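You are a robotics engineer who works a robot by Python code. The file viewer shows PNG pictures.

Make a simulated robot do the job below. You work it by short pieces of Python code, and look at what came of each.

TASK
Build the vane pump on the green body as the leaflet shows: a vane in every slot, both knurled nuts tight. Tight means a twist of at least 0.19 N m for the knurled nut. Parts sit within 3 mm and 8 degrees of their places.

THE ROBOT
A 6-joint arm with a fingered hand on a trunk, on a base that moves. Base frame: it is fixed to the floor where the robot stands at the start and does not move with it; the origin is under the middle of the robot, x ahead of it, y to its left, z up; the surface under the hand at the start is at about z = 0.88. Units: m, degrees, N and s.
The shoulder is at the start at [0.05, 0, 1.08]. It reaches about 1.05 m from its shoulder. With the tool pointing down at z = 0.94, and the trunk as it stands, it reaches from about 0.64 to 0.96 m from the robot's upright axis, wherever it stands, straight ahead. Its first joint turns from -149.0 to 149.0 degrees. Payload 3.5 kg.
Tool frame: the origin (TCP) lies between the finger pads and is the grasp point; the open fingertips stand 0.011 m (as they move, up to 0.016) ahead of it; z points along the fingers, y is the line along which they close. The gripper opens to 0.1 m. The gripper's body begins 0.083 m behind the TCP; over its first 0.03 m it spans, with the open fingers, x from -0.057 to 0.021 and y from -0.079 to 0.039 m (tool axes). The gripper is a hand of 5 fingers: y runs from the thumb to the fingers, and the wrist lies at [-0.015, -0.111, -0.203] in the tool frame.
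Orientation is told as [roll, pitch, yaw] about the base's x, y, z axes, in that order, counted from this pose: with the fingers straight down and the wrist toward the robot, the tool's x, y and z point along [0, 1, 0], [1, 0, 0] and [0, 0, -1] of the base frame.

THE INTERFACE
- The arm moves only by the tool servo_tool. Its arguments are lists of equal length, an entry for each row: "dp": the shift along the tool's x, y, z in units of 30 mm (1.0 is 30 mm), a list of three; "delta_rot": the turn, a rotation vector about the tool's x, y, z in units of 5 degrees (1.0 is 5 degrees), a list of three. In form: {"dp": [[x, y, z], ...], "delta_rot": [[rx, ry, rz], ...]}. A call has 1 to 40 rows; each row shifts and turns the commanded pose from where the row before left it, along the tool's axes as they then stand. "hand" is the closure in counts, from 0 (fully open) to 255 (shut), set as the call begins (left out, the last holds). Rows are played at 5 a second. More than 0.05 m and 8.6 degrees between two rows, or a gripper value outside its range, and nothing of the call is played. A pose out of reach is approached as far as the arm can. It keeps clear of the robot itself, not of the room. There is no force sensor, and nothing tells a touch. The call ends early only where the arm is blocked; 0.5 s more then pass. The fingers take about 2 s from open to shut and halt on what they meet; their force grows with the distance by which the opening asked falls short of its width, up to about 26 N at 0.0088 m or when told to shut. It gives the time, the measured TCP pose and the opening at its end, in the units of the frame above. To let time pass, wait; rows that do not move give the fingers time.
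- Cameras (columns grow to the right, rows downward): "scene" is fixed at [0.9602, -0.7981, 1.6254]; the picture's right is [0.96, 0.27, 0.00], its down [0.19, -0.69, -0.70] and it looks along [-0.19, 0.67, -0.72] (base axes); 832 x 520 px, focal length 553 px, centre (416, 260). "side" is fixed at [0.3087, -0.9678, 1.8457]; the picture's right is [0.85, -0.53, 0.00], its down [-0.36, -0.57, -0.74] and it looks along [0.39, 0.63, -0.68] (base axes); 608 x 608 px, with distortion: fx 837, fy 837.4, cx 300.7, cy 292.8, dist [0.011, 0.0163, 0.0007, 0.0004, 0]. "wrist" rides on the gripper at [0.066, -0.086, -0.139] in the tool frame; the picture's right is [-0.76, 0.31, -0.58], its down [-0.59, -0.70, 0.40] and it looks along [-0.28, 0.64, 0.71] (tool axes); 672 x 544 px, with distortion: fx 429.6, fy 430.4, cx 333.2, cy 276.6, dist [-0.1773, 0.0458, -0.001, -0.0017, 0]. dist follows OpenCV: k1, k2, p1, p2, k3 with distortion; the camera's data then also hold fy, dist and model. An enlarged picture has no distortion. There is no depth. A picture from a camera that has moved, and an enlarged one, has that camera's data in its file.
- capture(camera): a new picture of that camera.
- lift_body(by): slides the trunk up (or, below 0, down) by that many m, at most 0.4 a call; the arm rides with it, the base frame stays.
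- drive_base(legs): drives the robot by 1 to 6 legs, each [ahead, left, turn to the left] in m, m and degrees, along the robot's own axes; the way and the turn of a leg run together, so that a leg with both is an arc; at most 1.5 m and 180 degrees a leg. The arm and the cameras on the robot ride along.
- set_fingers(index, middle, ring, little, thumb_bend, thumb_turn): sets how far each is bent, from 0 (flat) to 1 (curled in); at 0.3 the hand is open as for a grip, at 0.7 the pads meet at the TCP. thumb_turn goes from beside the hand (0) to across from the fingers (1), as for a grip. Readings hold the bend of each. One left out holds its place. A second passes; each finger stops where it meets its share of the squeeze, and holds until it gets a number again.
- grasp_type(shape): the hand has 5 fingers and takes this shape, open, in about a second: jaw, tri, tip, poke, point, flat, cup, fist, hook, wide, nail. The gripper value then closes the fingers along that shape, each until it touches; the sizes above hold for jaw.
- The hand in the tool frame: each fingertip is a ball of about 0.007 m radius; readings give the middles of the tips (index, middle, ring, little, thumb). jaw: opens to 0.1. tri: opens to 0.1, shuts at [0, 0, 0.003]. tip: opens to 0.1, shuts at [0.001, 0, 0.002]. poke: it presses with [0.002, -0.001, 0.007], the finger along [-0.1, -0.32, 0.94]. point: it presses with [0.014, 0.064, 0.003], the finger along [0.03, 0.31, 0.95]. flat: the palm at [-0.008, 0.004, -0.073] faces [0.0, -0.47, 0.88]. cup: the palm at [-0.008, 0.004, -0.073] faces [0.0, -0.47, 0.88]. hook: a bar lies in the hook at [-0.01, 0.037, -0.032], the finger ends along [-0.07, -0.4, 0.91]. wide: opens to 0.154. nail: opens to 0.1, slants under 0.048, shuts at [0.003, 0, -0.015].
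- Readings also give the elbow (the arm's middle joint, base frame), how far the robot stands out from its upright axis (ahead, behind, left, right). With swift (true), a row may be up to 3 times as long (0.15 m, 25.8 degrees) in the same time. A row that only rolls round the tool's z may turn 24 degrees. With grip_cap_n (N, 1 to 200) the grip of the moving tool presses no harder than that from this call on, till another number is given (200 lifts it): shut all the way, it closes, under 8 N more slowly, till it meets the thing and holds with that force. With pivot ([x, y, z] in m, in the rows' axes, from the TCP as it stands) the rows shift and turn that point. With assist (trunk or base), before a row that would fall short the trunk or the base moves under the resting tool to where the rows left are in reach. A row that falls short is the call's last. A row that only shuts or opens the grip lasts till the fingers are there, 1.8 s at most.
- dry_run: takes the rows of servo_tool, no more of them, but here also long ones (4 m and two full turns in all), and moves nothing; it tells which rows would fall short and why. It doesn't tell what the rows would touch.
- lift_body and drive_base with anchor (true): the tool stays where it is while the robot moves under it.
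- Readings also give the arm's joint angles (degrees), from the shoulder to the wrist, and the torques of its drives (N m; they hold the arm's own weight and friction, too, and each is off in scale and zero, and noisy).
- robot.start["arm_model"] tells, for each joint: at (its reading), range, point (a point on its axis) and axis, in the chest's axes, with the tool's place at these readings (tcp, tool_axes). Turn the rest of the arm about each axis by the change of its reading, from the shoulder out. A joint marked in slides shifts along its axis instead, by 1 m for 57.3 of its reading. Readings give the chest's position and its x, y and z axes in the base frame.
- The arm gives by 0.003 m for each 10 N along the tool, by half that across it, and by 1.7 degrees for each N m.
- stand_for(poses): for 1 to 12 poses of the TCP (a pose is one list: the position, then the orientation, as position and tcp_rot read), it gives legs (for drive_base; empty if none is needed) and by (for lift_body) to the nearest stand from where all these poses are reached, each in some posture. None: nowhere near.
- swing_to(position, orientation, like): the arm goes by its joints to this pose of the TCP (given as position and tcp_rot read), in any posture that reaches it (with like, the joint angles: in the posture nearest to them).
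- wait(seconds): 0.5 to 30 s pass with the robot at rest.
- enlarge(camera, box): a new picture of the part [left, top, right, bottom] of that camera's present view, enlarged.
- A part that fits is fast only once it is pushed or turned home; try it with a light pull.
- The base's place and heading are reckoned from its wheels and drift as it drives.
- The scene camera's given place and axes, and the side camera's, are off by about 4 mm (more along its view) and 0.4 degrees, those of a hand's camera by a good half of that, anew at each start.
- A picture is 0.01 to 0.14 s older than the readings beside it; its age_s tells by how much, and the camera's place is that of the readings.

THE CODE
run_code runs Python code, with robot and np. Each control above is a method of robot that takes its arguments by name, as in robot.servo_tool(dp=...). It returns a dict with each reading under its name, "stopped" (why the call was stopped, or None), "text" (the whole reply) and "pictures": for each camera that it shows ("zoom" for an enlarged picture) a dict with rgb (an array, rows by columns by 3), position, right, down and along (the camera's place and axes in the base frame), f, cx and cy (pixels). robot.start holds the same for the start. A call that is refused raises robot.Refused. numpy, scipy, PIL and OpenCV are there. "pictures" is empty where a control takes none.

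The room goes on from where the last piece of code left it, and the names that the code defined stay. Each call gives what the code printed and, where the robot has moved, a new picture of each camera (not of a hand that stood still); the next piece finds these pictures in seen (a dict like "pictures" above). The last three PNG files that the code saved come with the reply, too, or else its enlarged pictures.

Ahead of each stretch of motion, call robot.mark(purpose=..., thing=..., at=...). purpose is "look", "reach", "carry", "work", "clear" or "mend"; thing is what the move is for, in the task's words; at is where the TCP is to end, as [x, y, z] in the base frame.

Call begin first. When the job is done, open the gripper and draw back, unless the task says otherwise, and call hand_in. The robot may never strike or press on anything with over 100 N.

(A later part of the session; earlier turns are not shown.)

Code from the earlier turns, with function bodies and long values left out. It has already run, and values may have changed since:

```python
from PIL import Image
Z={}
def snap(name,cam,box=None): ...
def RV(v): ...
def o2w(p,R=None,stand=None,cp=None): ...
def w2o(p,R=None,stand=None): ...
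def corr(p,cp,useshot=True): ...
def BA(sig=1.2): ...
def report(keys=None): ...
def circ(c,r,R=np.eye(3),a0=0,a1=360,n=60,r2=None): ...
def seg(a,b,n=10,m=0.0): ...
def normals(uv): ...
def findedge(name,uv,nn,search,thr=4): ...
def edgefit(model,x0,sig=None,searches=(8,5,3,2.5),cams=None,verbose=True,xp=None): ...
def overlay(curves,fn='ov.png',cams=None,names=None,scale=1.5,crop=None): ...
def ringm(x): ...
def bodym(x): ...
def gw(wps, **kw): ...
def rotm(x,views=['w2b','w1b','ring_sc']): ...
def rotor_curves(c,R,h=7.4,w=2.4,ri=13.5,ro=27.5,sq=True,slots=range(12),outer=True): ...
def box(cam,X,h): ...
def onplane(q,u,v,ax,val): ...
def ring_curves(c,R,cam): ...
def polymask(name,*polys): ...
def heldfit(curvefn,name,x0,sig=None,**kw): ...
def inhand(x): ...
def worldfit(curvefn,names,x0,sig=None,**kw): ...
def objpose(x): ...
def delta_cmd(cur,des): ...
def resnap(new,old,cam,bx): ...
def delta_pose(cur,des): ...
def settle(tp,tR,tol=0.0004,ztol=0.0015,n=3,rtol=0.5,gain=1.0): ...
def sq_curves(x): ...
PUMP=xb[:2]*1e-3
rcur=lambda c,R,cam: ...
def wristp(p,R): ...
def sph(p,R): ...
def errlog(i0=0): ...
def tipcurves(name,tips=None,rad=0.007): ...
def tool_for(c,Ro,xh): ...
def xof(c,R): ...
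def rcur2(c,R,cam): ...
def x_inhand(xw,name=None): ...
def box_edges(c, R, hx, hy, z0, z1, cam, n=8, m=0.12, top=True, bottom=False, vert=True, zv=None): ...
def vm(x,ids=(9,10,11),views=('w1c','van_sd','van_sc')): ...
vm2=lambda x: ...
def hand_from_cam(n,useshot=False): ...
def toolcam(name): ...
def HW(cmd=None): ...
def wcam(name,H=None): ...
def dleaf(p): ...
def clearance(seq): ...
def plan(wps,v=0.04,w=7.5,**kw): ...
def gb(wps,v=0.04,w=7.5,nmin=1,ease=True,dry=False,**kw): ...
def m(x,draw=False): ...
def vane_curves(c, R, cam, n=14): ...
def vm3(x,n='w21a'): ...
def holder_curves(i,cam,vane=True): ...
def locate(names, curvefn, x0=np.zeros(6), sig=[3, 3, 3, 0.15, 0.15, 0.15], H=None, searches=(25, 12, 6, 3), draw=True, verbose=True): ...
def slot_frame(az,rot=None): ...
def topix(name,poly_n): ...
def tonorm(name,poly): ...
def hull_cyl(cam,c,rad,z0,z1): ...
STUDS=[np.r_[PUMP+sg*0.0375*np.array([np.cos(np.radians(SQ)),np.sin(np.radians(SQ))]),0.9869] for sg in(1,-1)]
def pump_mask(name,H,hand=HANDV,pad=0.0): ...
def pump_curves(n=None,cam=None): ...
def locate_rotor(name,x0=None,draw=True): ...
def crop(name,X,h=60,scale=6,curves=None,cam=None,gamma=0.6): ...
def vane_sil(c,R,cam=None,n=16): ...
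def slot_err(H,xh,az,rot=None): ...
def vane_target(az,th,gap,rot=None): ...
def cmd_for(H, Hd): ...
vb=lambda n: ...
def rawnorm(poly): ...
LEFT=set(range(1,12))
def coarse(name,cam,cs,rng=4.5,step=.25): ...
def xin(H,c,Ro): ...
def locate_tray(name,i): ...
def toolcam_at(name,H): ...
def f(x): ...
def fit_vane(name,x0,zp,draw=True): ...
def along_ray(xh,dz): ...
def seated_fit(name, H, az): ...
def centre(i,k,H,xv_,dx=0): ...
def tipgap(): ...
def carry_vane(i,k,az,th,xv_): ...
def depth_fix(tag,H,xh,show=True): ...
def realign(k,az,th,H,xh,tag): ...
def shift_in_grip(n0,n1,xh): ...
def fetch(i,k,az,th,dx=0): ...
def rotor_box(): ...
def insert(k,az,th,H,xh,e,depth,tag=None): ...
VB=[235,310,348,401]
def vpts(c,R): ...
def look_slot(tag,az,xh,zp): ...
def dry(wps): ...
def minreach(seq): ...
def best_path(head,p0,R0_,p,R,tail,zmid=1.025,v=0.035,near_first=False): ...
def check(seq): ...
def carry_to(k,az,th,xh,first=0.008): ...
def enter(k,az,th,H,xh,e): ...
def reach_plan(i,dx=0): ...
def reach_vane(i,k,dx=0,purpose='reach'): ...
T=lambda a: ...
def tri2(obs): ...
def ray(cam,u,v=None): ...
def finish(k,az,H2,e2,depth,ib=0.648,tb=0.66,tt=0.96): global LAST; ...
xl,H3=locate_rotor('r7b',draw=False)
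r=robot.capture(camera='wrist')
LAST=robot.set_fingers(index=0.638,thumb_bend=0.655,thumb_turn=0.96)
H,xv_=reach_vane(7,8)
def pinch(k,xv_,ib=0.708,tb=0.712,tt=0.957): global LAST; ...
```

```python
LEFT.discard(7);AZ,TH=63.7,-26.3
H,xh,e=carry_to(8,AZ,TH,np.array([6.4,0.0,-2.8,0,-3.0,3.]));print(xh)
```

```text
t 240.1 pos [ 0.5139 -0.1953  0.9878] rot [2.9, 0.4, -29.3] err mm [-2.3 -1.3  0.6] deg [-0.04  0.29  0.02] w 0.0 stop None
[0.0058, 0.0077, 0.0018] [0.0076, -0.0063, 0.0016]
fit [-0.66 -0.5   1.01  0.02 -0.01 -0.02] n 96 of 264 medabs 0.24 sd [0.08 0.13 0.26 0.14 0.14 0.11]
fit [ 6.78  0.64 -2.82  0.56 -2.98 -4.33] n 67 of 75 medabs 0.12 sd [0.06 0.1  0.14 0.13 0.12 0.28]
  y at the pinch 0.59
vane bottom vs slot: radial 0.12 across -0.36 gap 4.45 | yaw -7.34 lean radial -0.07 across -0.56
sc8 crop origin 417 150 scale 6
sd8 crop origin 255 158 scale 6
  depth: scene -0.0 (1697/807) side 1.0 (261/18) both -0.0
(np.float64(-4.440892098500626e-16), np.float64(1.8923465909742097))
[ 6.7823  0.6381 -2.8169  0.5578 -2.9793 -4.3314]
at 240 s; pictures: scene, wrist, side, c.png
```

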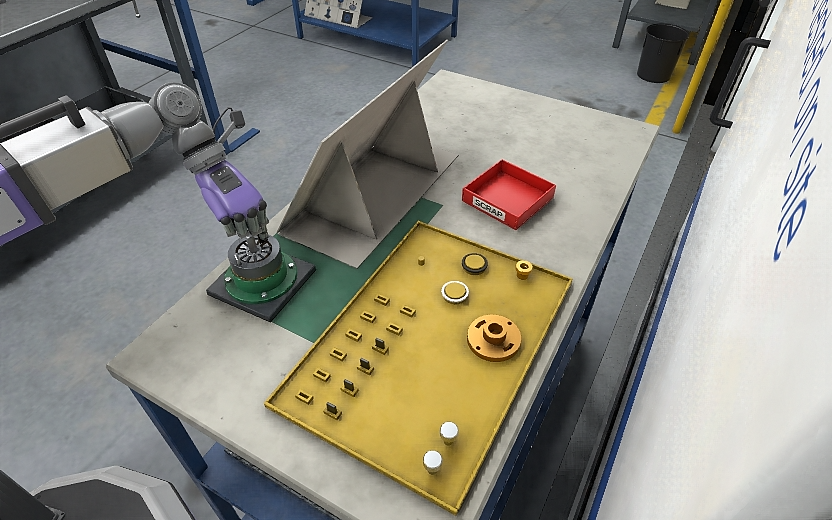

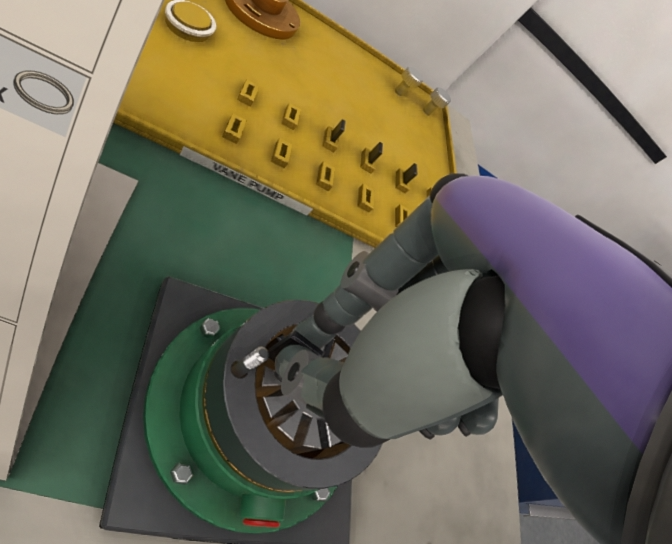

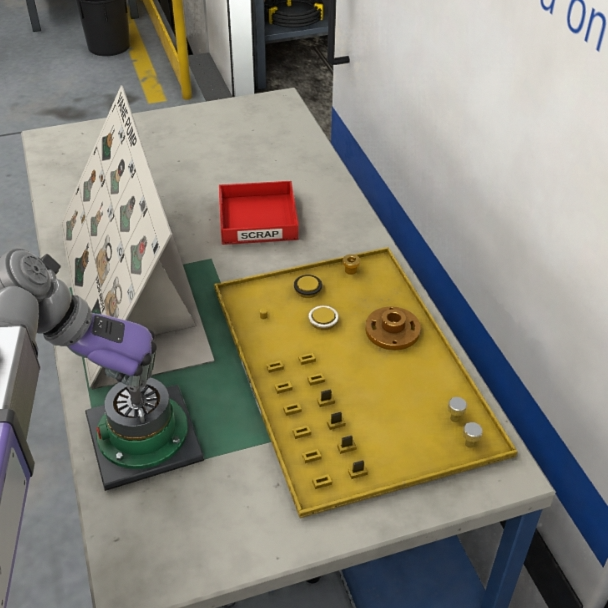

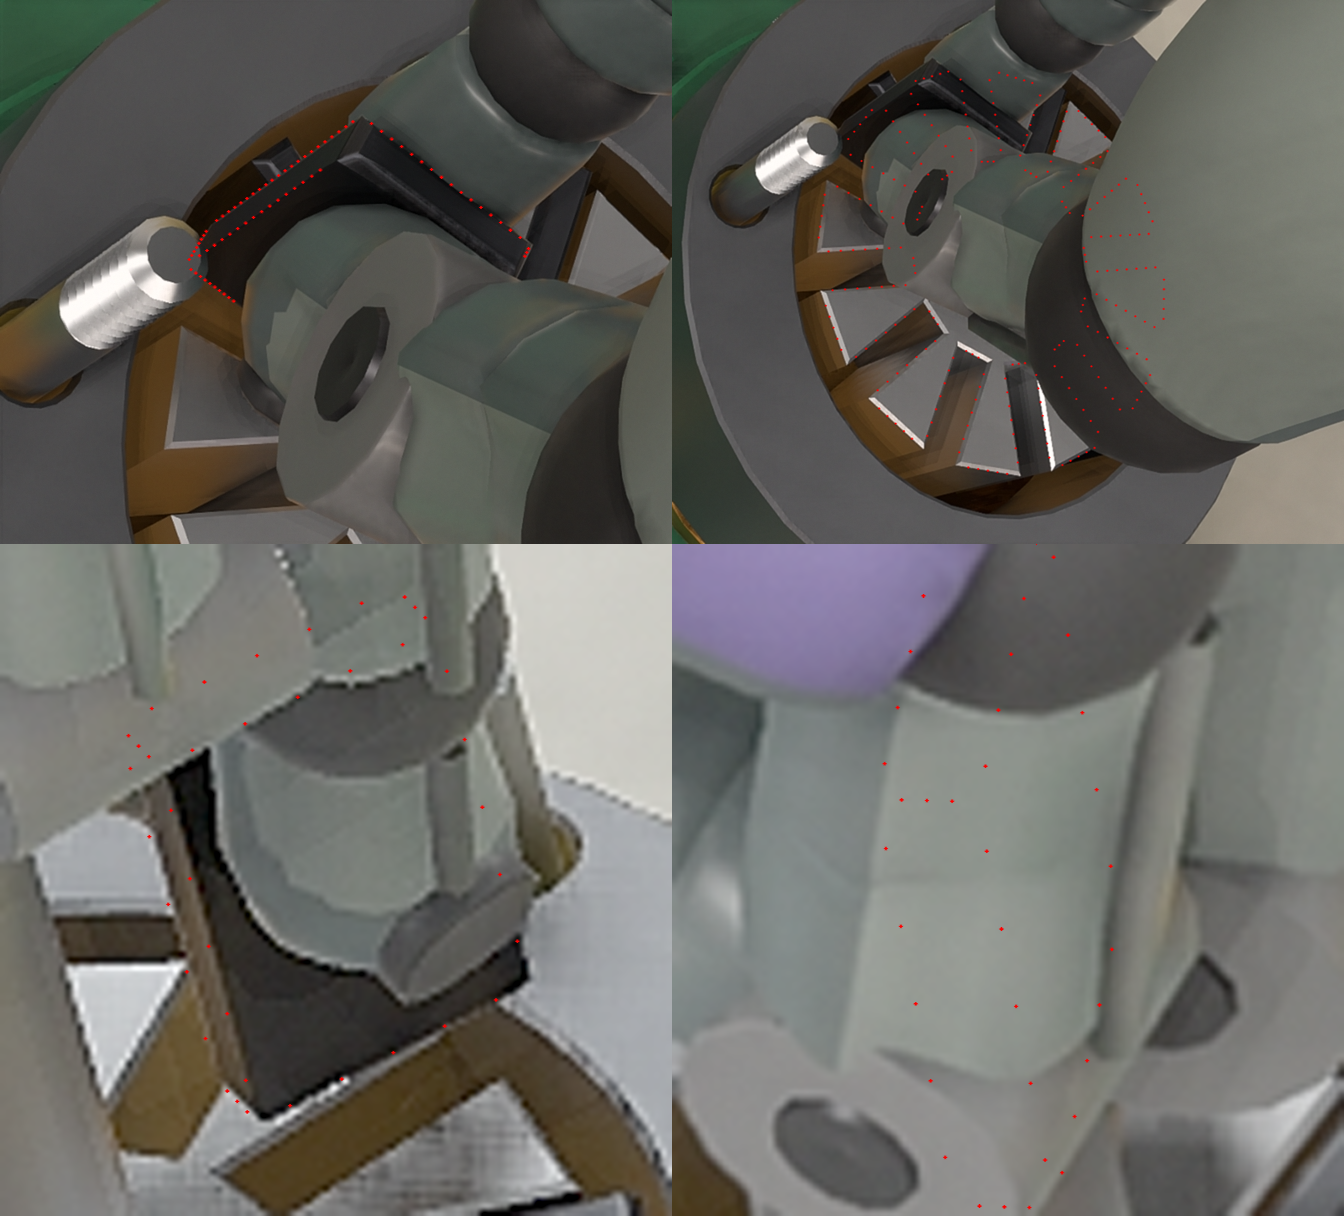

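```python
H2,e2=enter(8,AZ,TH,H,xh,e);sh,mx=shift_in_grip('a8','ia8',xh)
assert sh<0.9 and mx>0.75 and e2[2]<-2.0,'check the entry'
b=finish(8,AZ,H2,e2,6.0,0.645,0.65,0.96);print(shift_in_grip('a8','r8',xh))
```

```text
t 242.4 pos [ 0.5148 -0.1952  0.9807] rot [3.0, -0.4, -22.0] err mm [-1.5 -0.9  1.8] deg [-0.03  0.01 -0.02] w 0.0 stop None
fit [ 0.45 -0.21  1.51  0.04 -0.02 -0.24] n 72 of 264 medabs 0.17 sd [0.09 0.14 0.27 0.14 0.14 0.12]
hand vs wanted [1.05 0.22 0.64] torque 15.83
vane bottom vs slot: radial 0.66 across -0.87 gap -3.36 | yaw -0.22 lean radial -0.01 across -0.00
  shift in grip (mm in picture) [ 0.   -0.07] match 0.98
t 243.3 pos [ 0.5142 -0.1951  0.977 ] rot [3.0, -0.4, -22.0] err mm [-1.7 -1.   0.7] deg [-0.03  0.01 -0.02] w 0.0 stop None
gap 14.8 [0.0056, 0.0142, 0.004] [0.0052, -0.0146, 0.0044] [0.65, 1.0, 0.99, 1.0, 0.65, 0.99]
fit [ 0.28 -0.27  2.02  0.02 -0.01 -0.07] n 33 of 264 medabs 0.18 sd [0.1  0.17 0.39 0.15 0.14 0.18]
brightness up the slot [ 41  34  32  39  63  87 110  98  99  95  89  80  73  68  62  63  67  74  78  81  77]
  shift in grip (mm in picture) [-2.13 -2.27] match 0.54
(np.float64(3.1126980079810003), 0.5415088534355164)
at 244 s; pictures: scene, wrist, side, rel.png
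```

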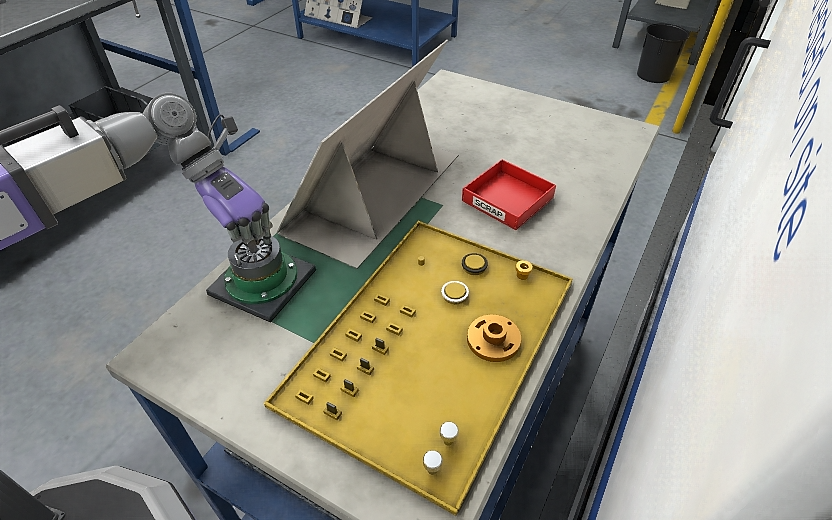

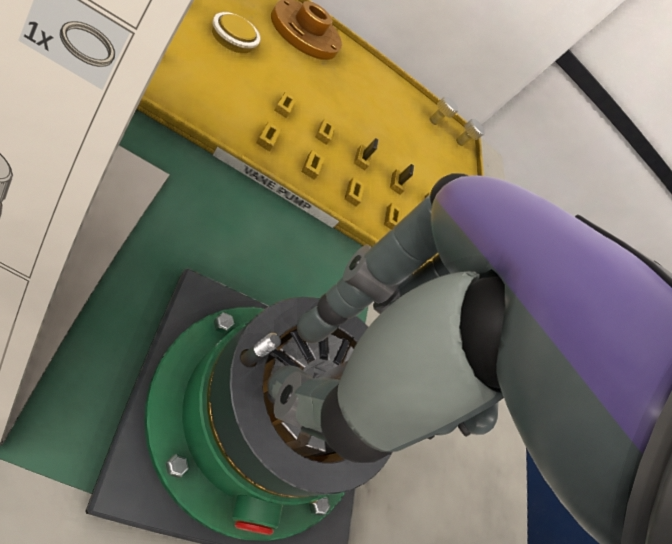

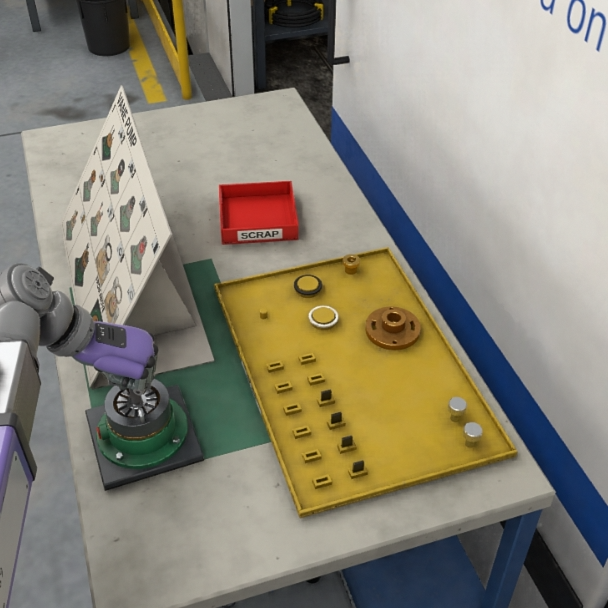

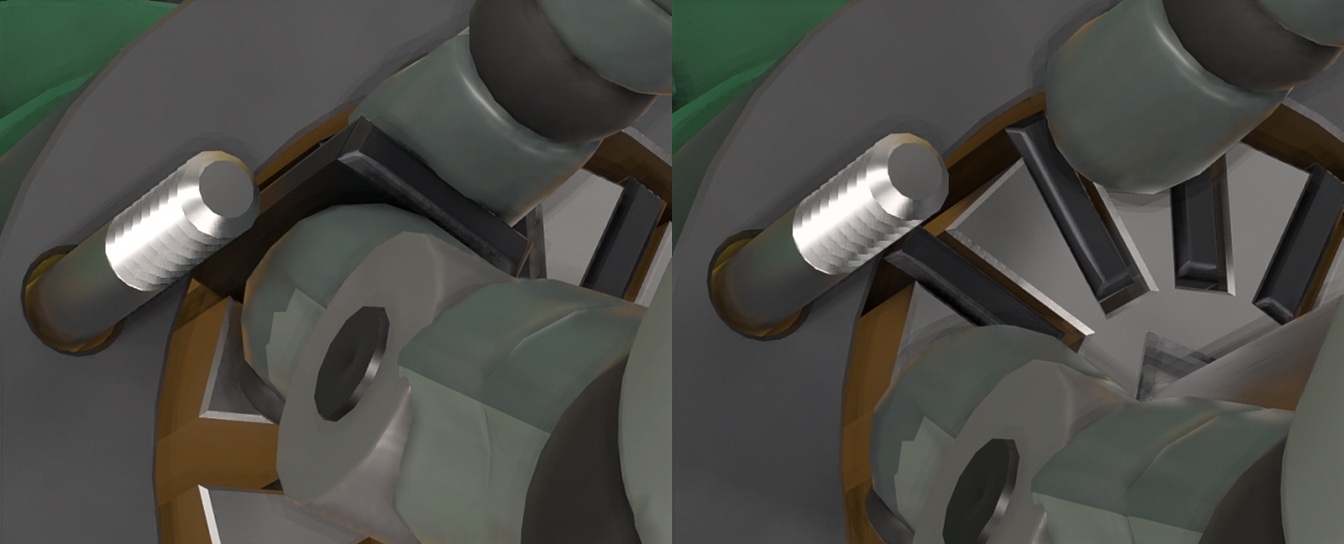

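```python
TRAYERR=np.array([-0.0016,0.0017,0.0004])
H,xv_=reach_vane(8,9);print(LAST['fingertips'][0],LAST['fingertips'][4],LAST['bend'])
assert abs(xv_[0]-5.4)<2 and abs(xv_[1])<1.6 and -4<xv_[2]<-1.2
x0=pinch(9,xv_)
import os
if os.path.exists('ov.png'): os.remove('ov.png')
```

```text
t 249.2 pos [ 0.7665 -0.2992  0.9086] rot [0.3, 1.6, 76.2] err mm [-3.2 -0.4  1.1] deg [-0.18  0.21  0.17] w 0.0139 stop None
gap 14.8
fit [-2.97  1.24  0.13  0.02  0.19  0.11] n 272 of 324 medabs 0.41 sd [0.05 0.04 0.12 0.08 0.1  0.05]
vane in tool [ 4.39  0.77 -2.87 -1.52 -0.19 -0.11]
[0.0056, 0.0142, 0.004] [0.0052, -0.0146, 0.0044] [0.65, 1.0, 0.99, 1.0, 0.65, 0.99]
gap 1.3 [0.007, 0.007, 0.0023] [0.0056, -0.0083, 0.0035] [0.7, 1.0, 0.99, 1.0, 0.71, 0.99]
at 250 s; pictures: scene, wrist, side, in.png
```

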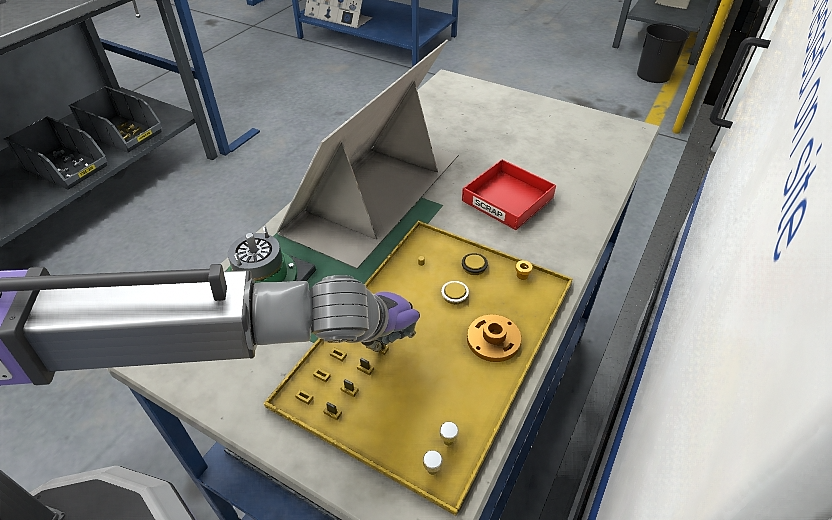

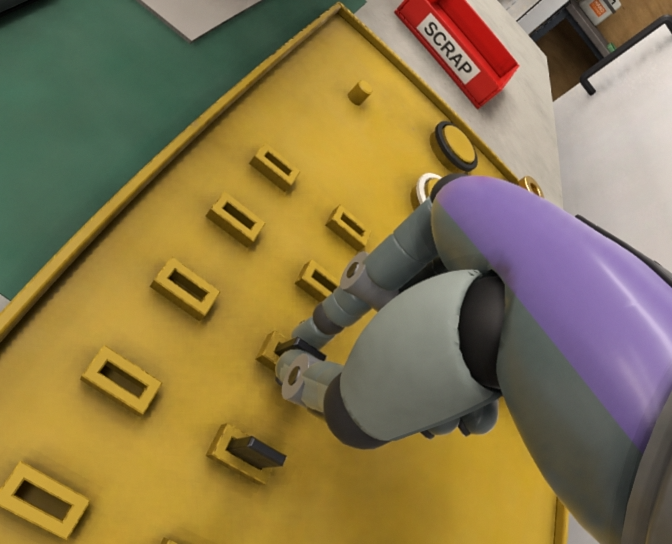

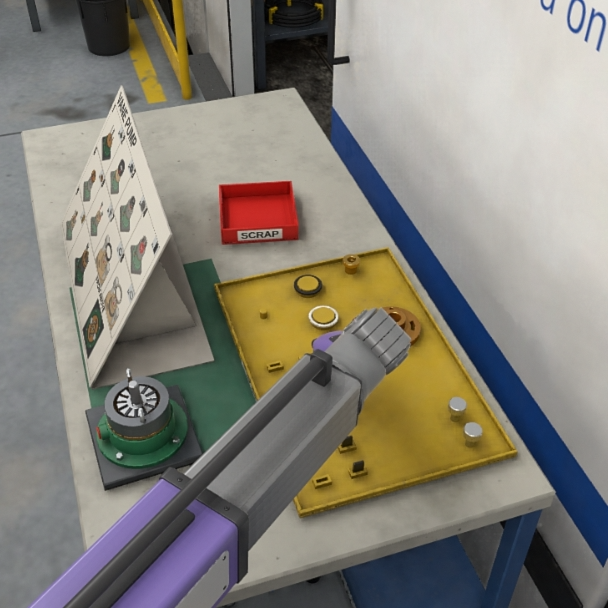

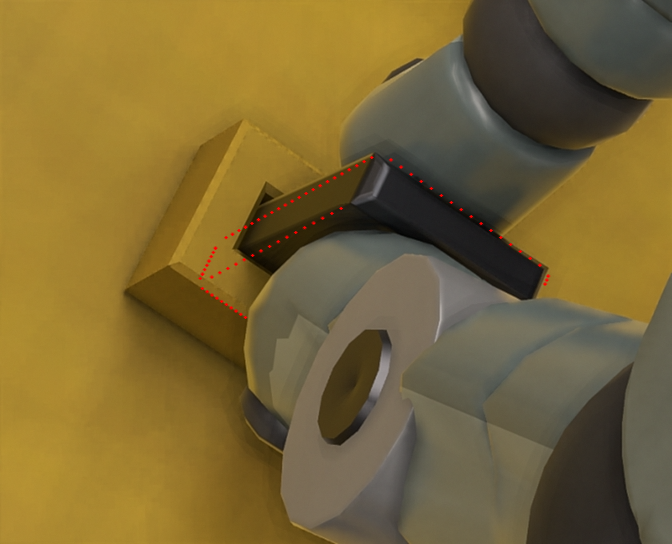

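```python
LEFT.discard(8);AZ,TH=123.7,33.7
xg=np.array([4.8,-0.5,-2.8,-2.5,0.5,1.])
p,R=tool_for(*vane_target(AZ,TH,-0.006),xg);print(minreach([w2o(p,R)]))
H,xh,e=carry_to(9,AZ,TH,xg);print(xh,LAST['joint angles'])
```

```text
0.5041313587368998
t 254.7 pos [ 0.4969 -0.1959  0.9885] rot [-0.4, 2.9, 33.0] err mm [-3.1 -2.2  0.9] deg [-0.28  0.28  0.32] w 0.0 stop None
[0.0057, 0.0073, 0.0025] [0.0056, -0.0083, 0.0035]
fit [-1.35  0.3   1.45 -0.03  0.02  0.02] n 87 of 264 medabs 0.17 sd [0.16 0.07 0.29 0.14 0.14 0.11]
fit [ 4.38 -0.82 -2.8  -3.06  0.71  0.53] n 64 of 75 medabs 0.36 sd [0.07 0.1  0.14 0.16 0.14 0.36]
  y at the pinch -0.53
vane bottom vs slot: radial 0.64 across 0.46 gap 4.87 | yaw -0.45 lean radial -0.18 across 0.53
sc9 crop origin 340 136 scale 6
sd9 crop origin 161 202 scale 6
  depth: scene -2.0 (60/60) side -1.0 (1000/227) both -1.0
(np.float64(-1.0000000000000002), np.float64(3.7249427540174476))
[ 4.3784 -0.8179 -2.7988 -3.0605  0.7078  0.5284] [-56.8, 93.1, 0.0, 1.4, -14.6, -61.9, 26.0]
at 255 s; pictures: scene, wrist, side, c.png
```

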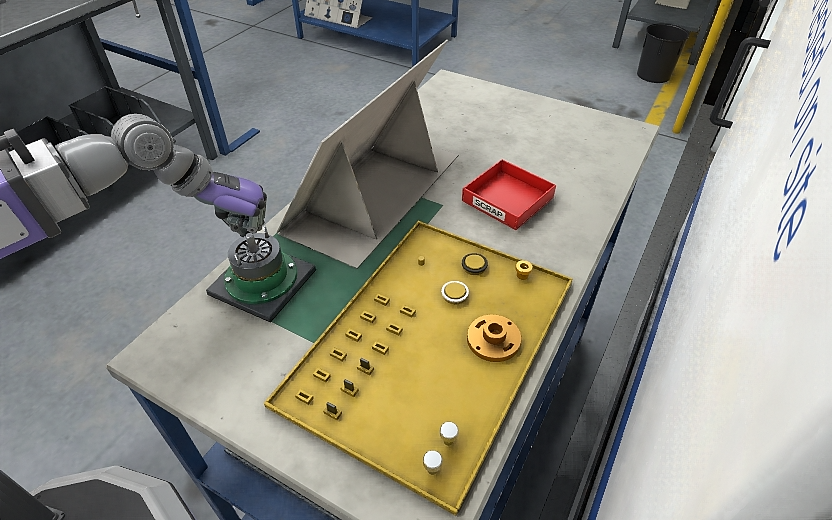

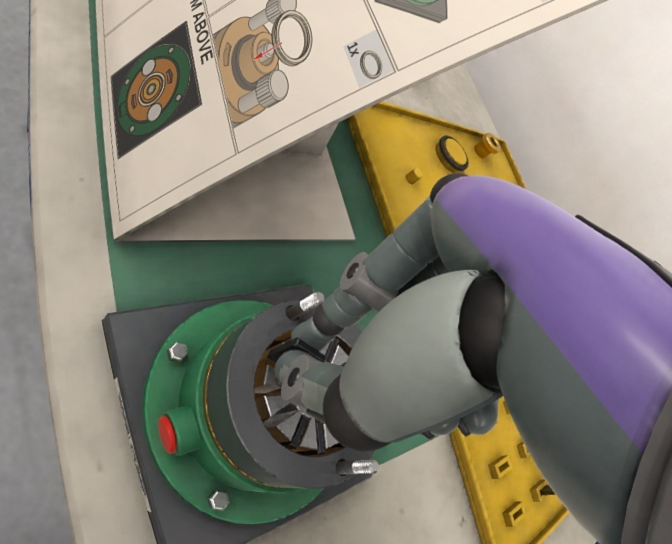

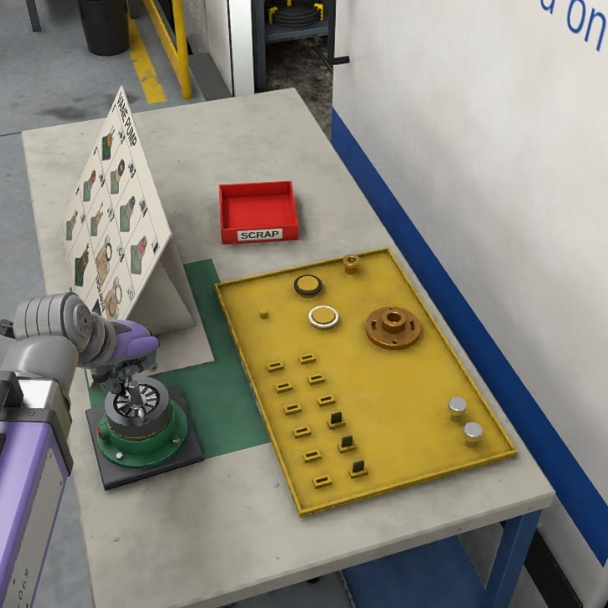

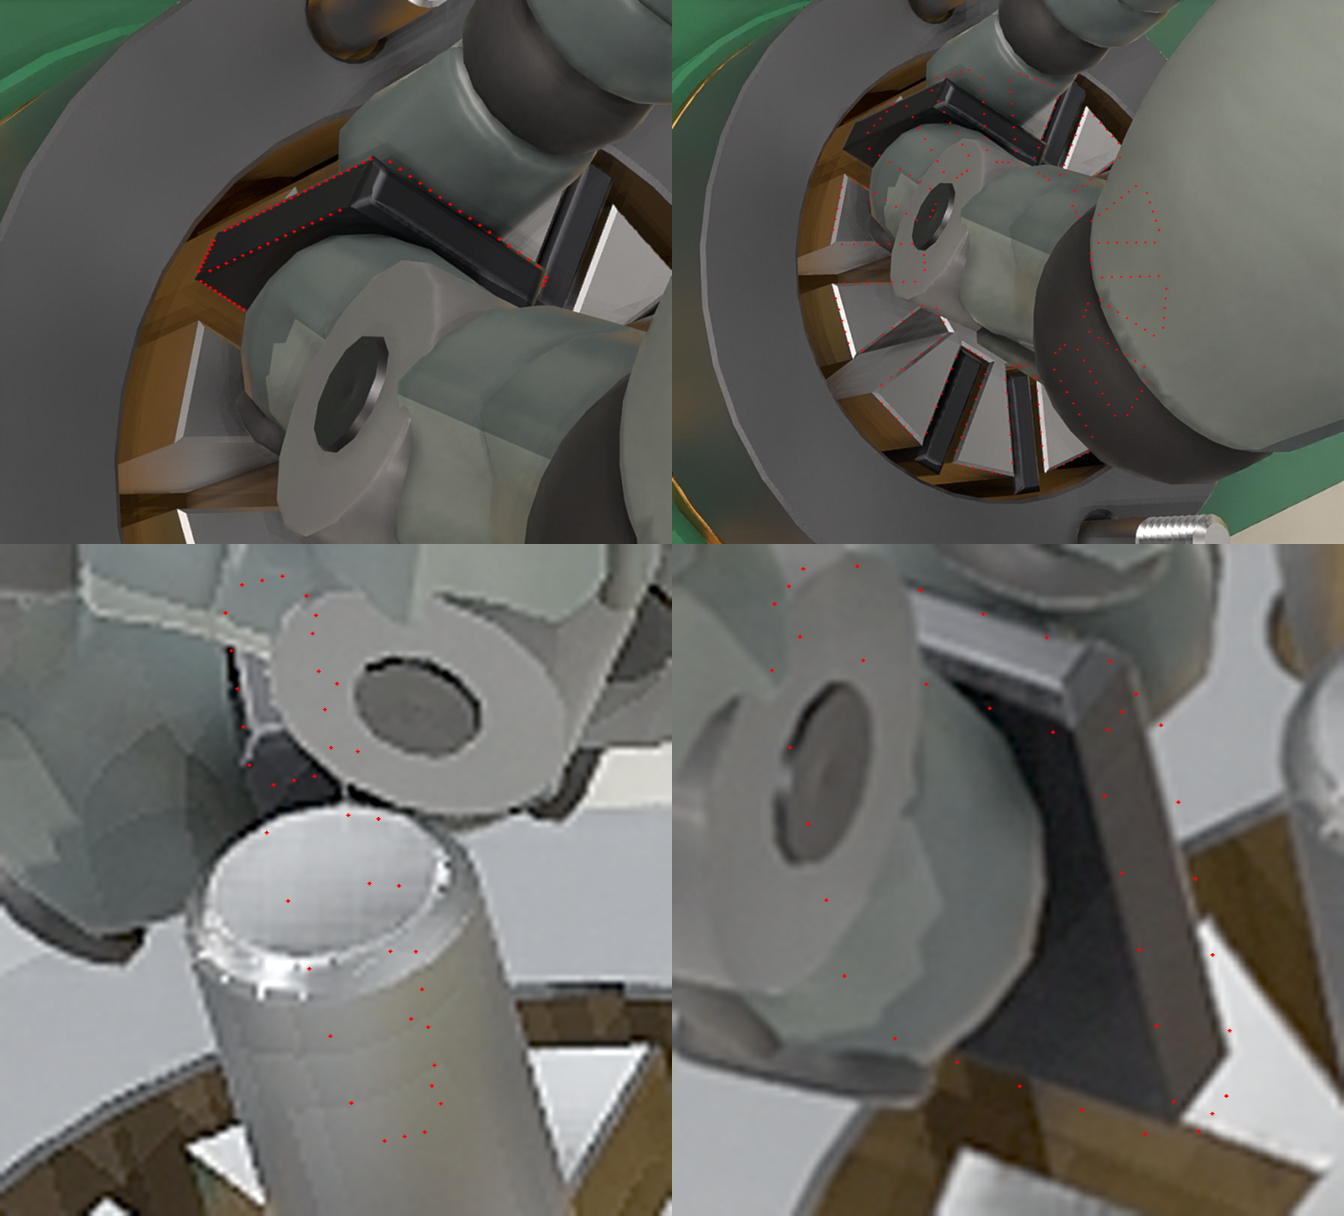

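```python
xh=along_ray(xh,-0.8);cw,Rw,e=slot_err(H,xh,AZ)
H2,e2=enter(9,AZ,TH,H,xh,e);sh,mx=shift_in_grip('a9','ia9',xh)
assert sh<0.9 and mx>0.75 and e2[2]<-1.8,'check the entry'
b=finish(9,AZ,H2,e2,5.5,0.66,0.645,0.96);print(shift_in_grip('a9','r9',xh))
```

```text
vane bottom vs slot: radial 0.95 across 0.86 gap 5.69 | yaw -0.45 lean radial -0.18 across 0.53
t 256.7 pos [ 0.4994 -0.1951  0.9786] rot [-0.4, 3.0, 33.2] err mm [-1.7 -1.5  0.4] deg [0.11 0.02 0.07] w 0.0 stop None
fit [-0.52  0.86  0.66  0.04 -0.   -0.32] n 67 of 264 medabs 0.24 sd [0.19 0.07 0.36 0.14 0.14 0.13]
hand vs wanted [ 0.54  0.77 -0.5 ] torque 13.73
vane bottom vs slot: radial 0.36 across -0.92 gap -4.49 | yaw -0.34 lean radial -0.04 across 0.05
  shift in grip (mm in picture) [ 0.   -0.13] match 0.99
t 257.2 pos [ 0.4978 -0.1949  0.9782] rot [-0.4, 3.0, 33.2] err mm [-2.9 -1.   1. ] deg [0.11 0.02 0.07] w 0.0 stop None
gap 12.7 [0.0052, 0.0113, 0.0034] [0.0062, -0.0154, 0.003] [0.68, 1.0, 0.99, 1.0, 0.64, 0.98]
fit [ 2.29 -1.68  2.7  -0.01  0.01  0.14] n 34 of 264 medabs 0.91 sd [0.26 0.07 0.49 0.15 0.15 0.18]
brightness up the slot [ 51  47  50  51  38  35  40  42  68  75  92 118 105 103 103 102  98  94  90  82  73]
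  shift in grip (mm in picture) [-4. -4.] match 0.51
(np.float64(5.656854249492381), 0.5143346786499023)
at 258 s; pictures: scene, wrist, side, rel.png
```

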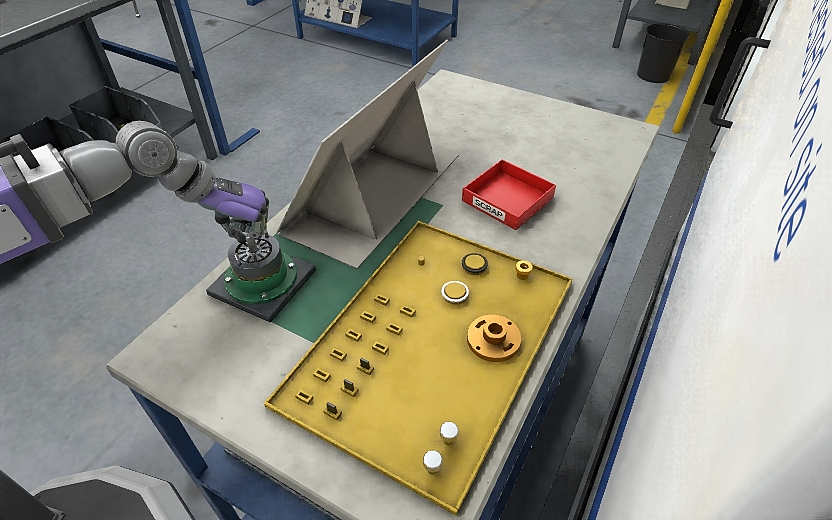

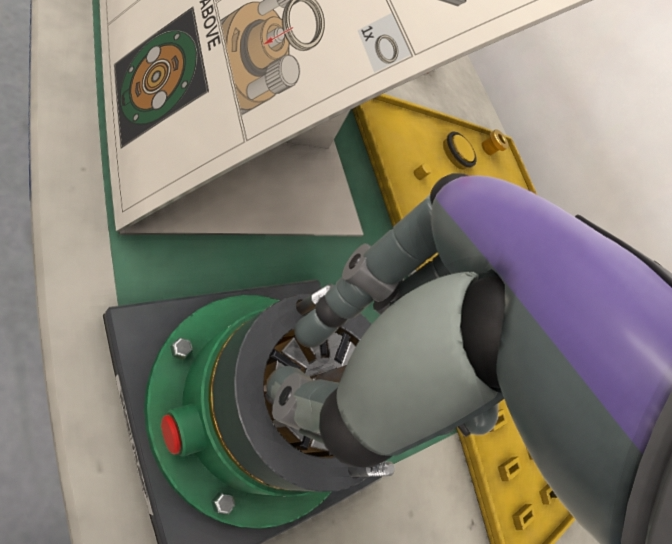

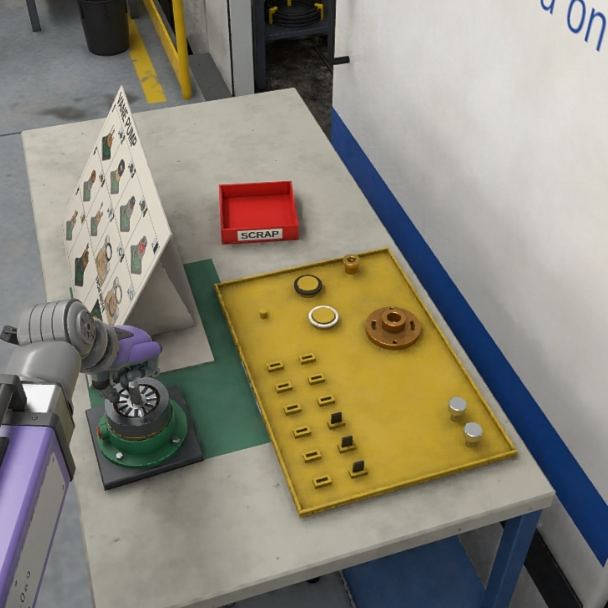

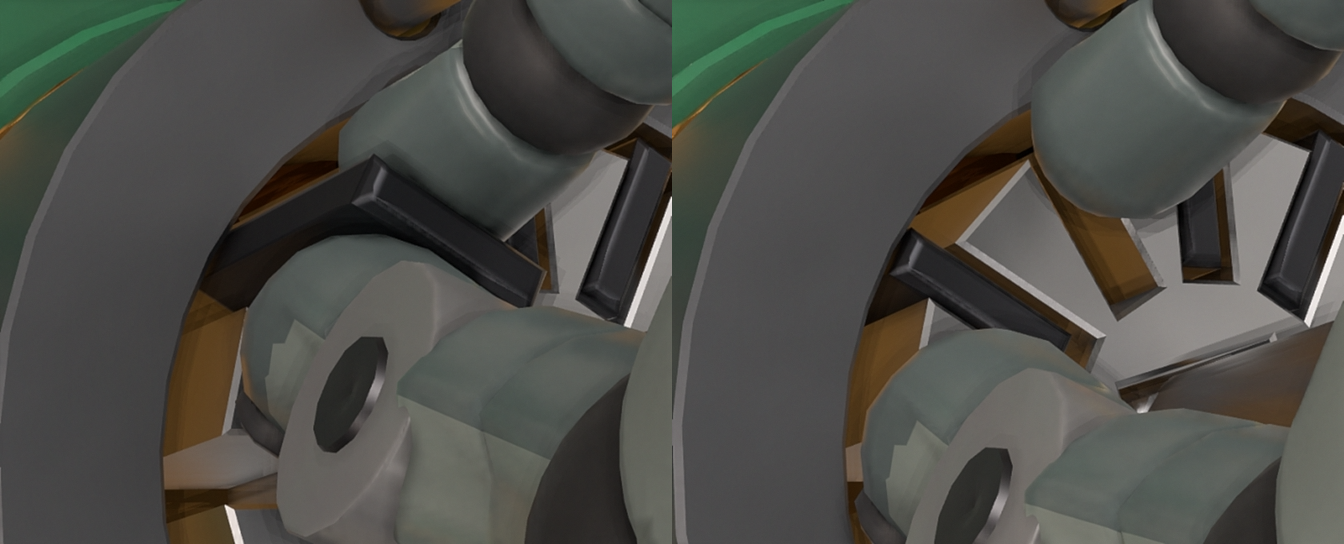

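```python
TRAYERR=np.array([-0.0024,0.0013,0.0002]);XPICK=np.array([6.4,-0.5,-2.6,-1.5,0,0])
H,xv_=reach_vane(9,10);print(LAST['fingertips'][0],LAST['fingertips'][4],LAST['bend'])
assert abs(xv_[0]-6.2)<2 and abs(xv_[1])<1.7 and -4<xv_[2]<-1.2
x0=pinch(10,xv_)
if os.path.exists('ov.png'): os.remove('ov.png')
```

```text
t 262.6 pos [ 0.7586 -0.3416  0.909 ] rot [0.0, 1.5, 76.1] err mm [-2.2 -0.8  1.3] deg [-0.15 -0.11  0.08] w 0.0129 stop None
gap 13.8
fit [-2.85  1.64  0.77 -0.02  0.   -0.21] n 278 of 324 medabs 0.35 sd [0.05 0.03 0.12 0.08 0.11 0.05]
vane in tool [ 5.88 -0.73 -2.02 -1.51  0.    0.21]
[0.0061, 0.0124, 0.0031] [0.0062, -0.0154, 0.003] [0.66, 1.0, 0.99, 1.0, 0.64, 0.98]
gap 0.9 [0.0062, 0.0092, 0.0017] [0.0049, -0.0057, 0.0018] [0.69, 1.0, 0.99, 1.0, 0.72, 0.99]
at 264 s; pictures: scene, wrist, side, in.png
```

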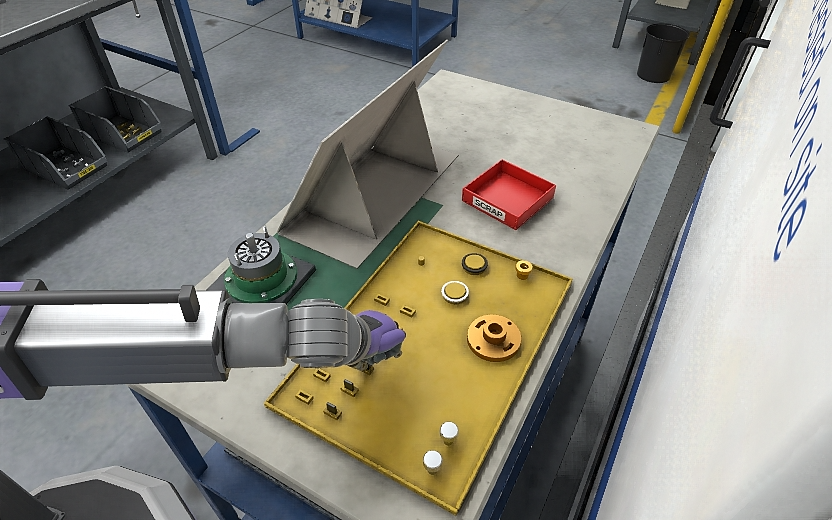

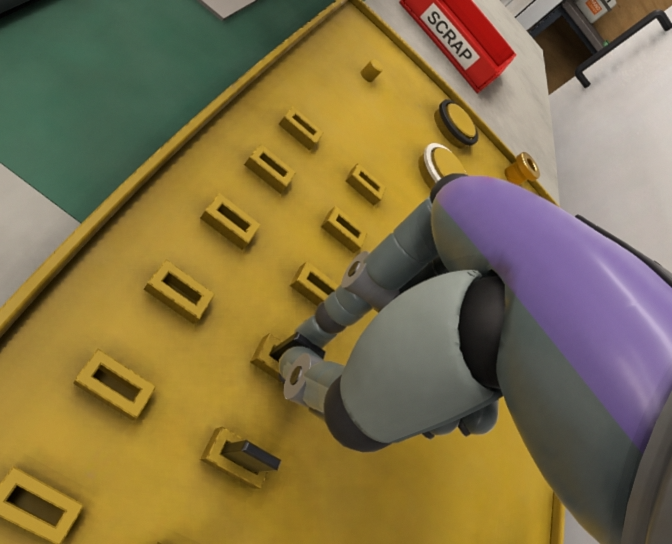

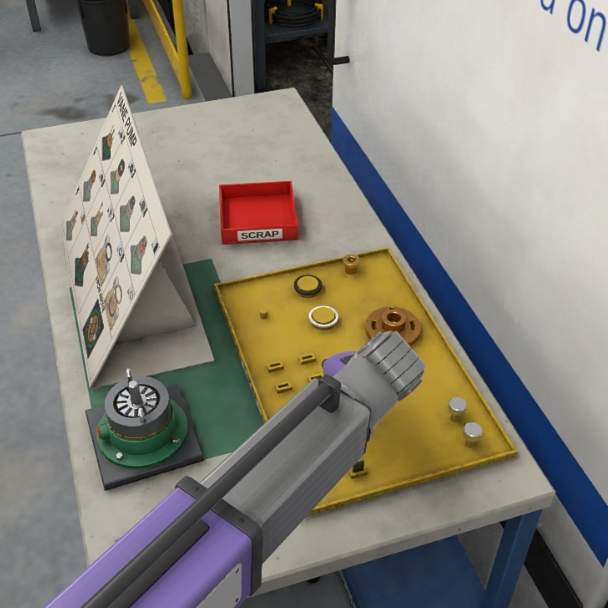

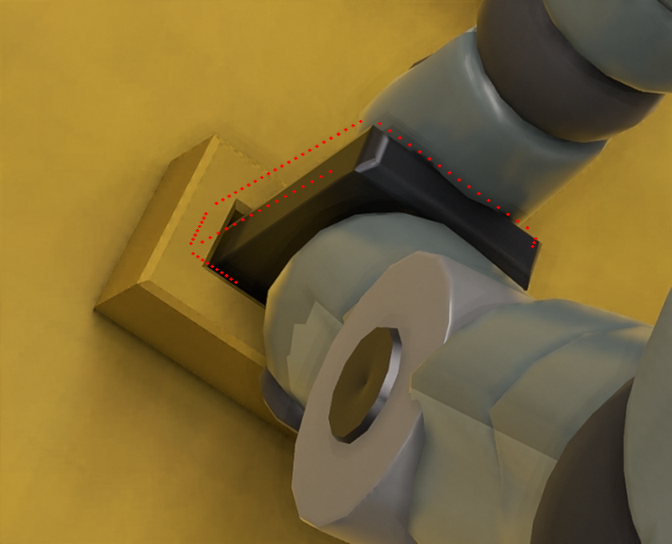

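```python
LEFT.discard(9);AZ,TH=93.7,3.7
xg=np.array([5.5,1.2,-2.0,1.5,0.5,1.])
p,R=tool_for(*vane_target(AZ,TH,-0.006),xg);print(minreach([w2o(p,R)]))
H,xh,e=carry_to(10,AZ,TH,xg);print(xh,LAST['joint angles'])
```

```text
0.5306730551349113
t 268.8 pos [ 0.505  -0.1906  0.9875] rot [-0.7, -1.1, 2.8] err mm [-2.1  1.3 -0.9] deg [-0.37  0.28  0.11] w 0.0003 stop None
[0.006, 0.009, 0.0024] [0.0065, -0.006, 0.0022]
fit [-0.82  1.65  0.02  0.01  0.01 -0.07] n 91 of 264 medabs 0.18 sd [0.13 0.1  0.23 0.13 0.14 0.1 ]
fit [ 5.85  0.88 -2.03  0.95 -0.09 -1.79] n 73 of 75 medabs 0.33 sd [0.07 0.1  0.15 0.13 0.13 0.29]
  y at the pinch 0.80
vane bottom vs slot: radial 2.07 across 0.26 gap 3.45 | yaw -2.86 lean radial 0.59 across 0.52
sc10 crop origin 386 134 scale 6
sd10 crop origin 197 170 scale 6
  depth: scene 0.4 (1521/569) side 1.4 (895/230) both 1.4
(np.float64(1.3999999999999995), np.float64(2.2935768136325816))
[ 5.8547  0.878  -2.0324  0.9539 -0.0891 -1.7862] [-62.6, 92.0, 0.0, 3.0, -33.7, -73.3, 63.0]
at 269 s; pictures: scene, wrist, side, c.png
```

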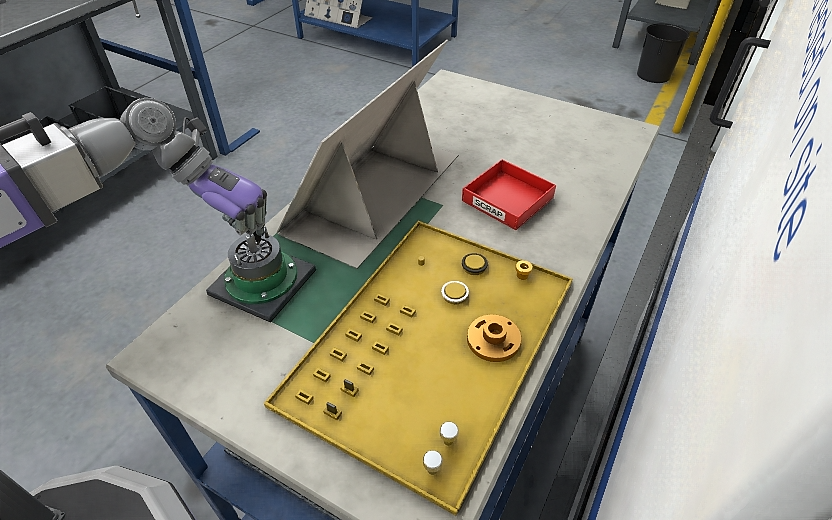

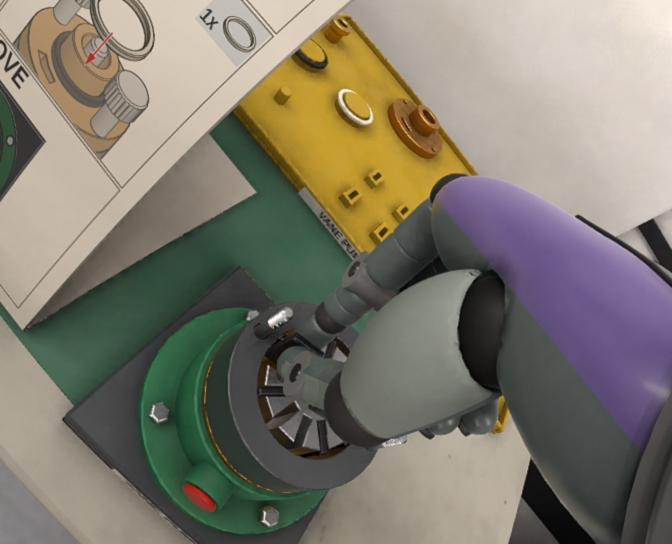

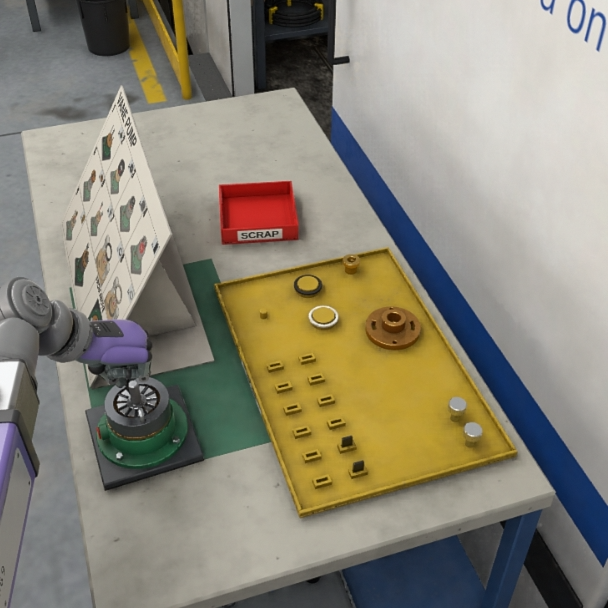

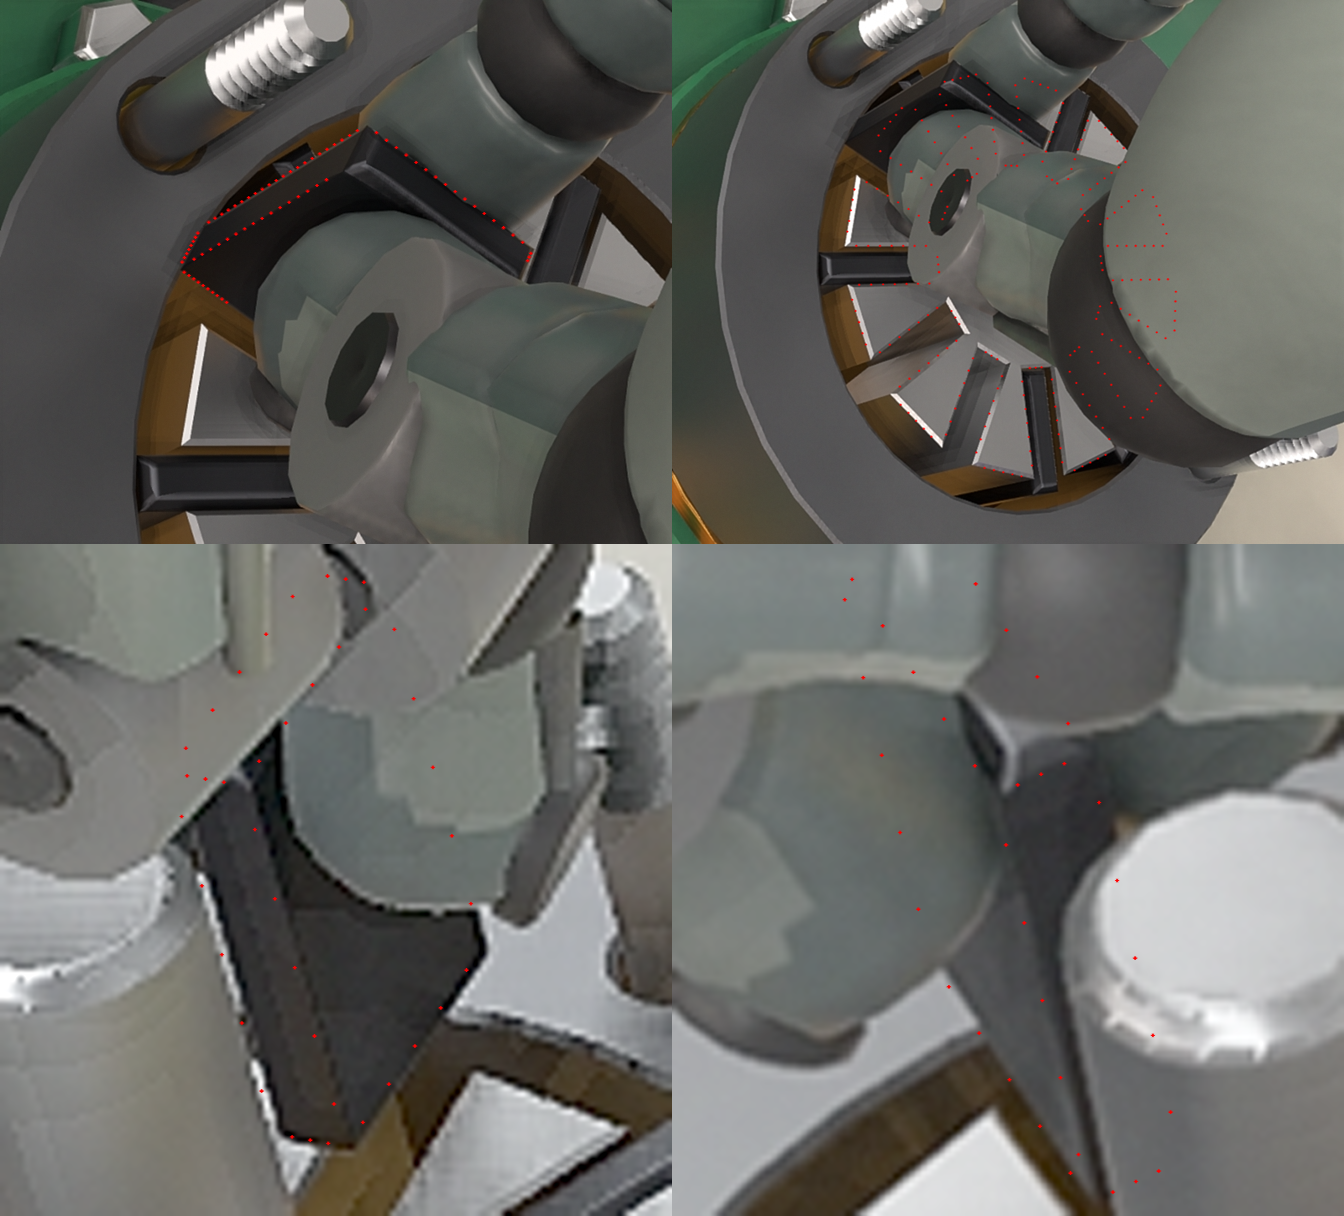

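```python
xh=along_ray(xh,0.3);cw,Rw,e=slot_err(H,xh,AZ)
H2,e2=enter(10,AZ,TH,H,xh,e);sh,mx=shift_in_grip('a10','ia10',xh)
assert sh<0.9 and mx>0.75 and e2[2]<-1.8,'check the entry'
b=finish(10,AZ,H2,e2,6,0.648,0.648,0.96);print(shift_in_grip('a10','r10',xh))
```

```text
vane bottom vs slot: radial 1.96 across 0.09 gap 3.15 | yaw -2.86 lean radial 0.59 across 0.52
t 270.7 pos [ 0.5064 -0.1948  0.9808] rot [0.2, -0.9, 5.4] err mm [-1.4 -1.4 -0.2] deg [-0.03 -0.04 -0.13] w 0.0003 stop None
fit [-0.13 -0.13  1.11  0.08 -0.01 -0.44] n 89 of 264 medabs 0.26 sd [0.12 0.09 0.23 0.13 0.14 0.11]
hand vs wanted [ 0.58 -1.1   0.89] torque 15.32
vane bottom vs slot: radial -1.12 across -0.54 gap -3.10 | yaw -0.37 lean radial -0.06 across 0.02
  shift in grip (mm in picture) [0. 0.] match 0.99
t 271.4 pos [ 0.5062 -0.1936  0.9789] rot [0.2, -0.9, 5.4] err mm [-1.4 -0.7  0.8] deg [-0.03 -0.04 -0.13] w 0.0003 stop None
gap 17.6 [0.0062, 0.0139, 0.0036] [0.0049, -0.0177, 0.003] [0.64, 1.0, 0.99, 1.0, 0.63, 0.98]
fit [ 0.27  0.3   1.66  0.03 -0.05 -0.38] n 33 of 264 medabs 0.13 sd [0.17 0.13 0.36 0.14 0.14 0.16]
brightness up the slot [ 53  41  38  40  62  89 117 119 117 110  98  89  80  71  64  62  66  75  80  84  89]
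  shift in grip (mm in picture) [-2.53 -2.13] match 0.50
(np.float64(3.311931292899792), 0.4976521134376526)
at 273 s; pictures: scene, wrist, side, rel.png
```

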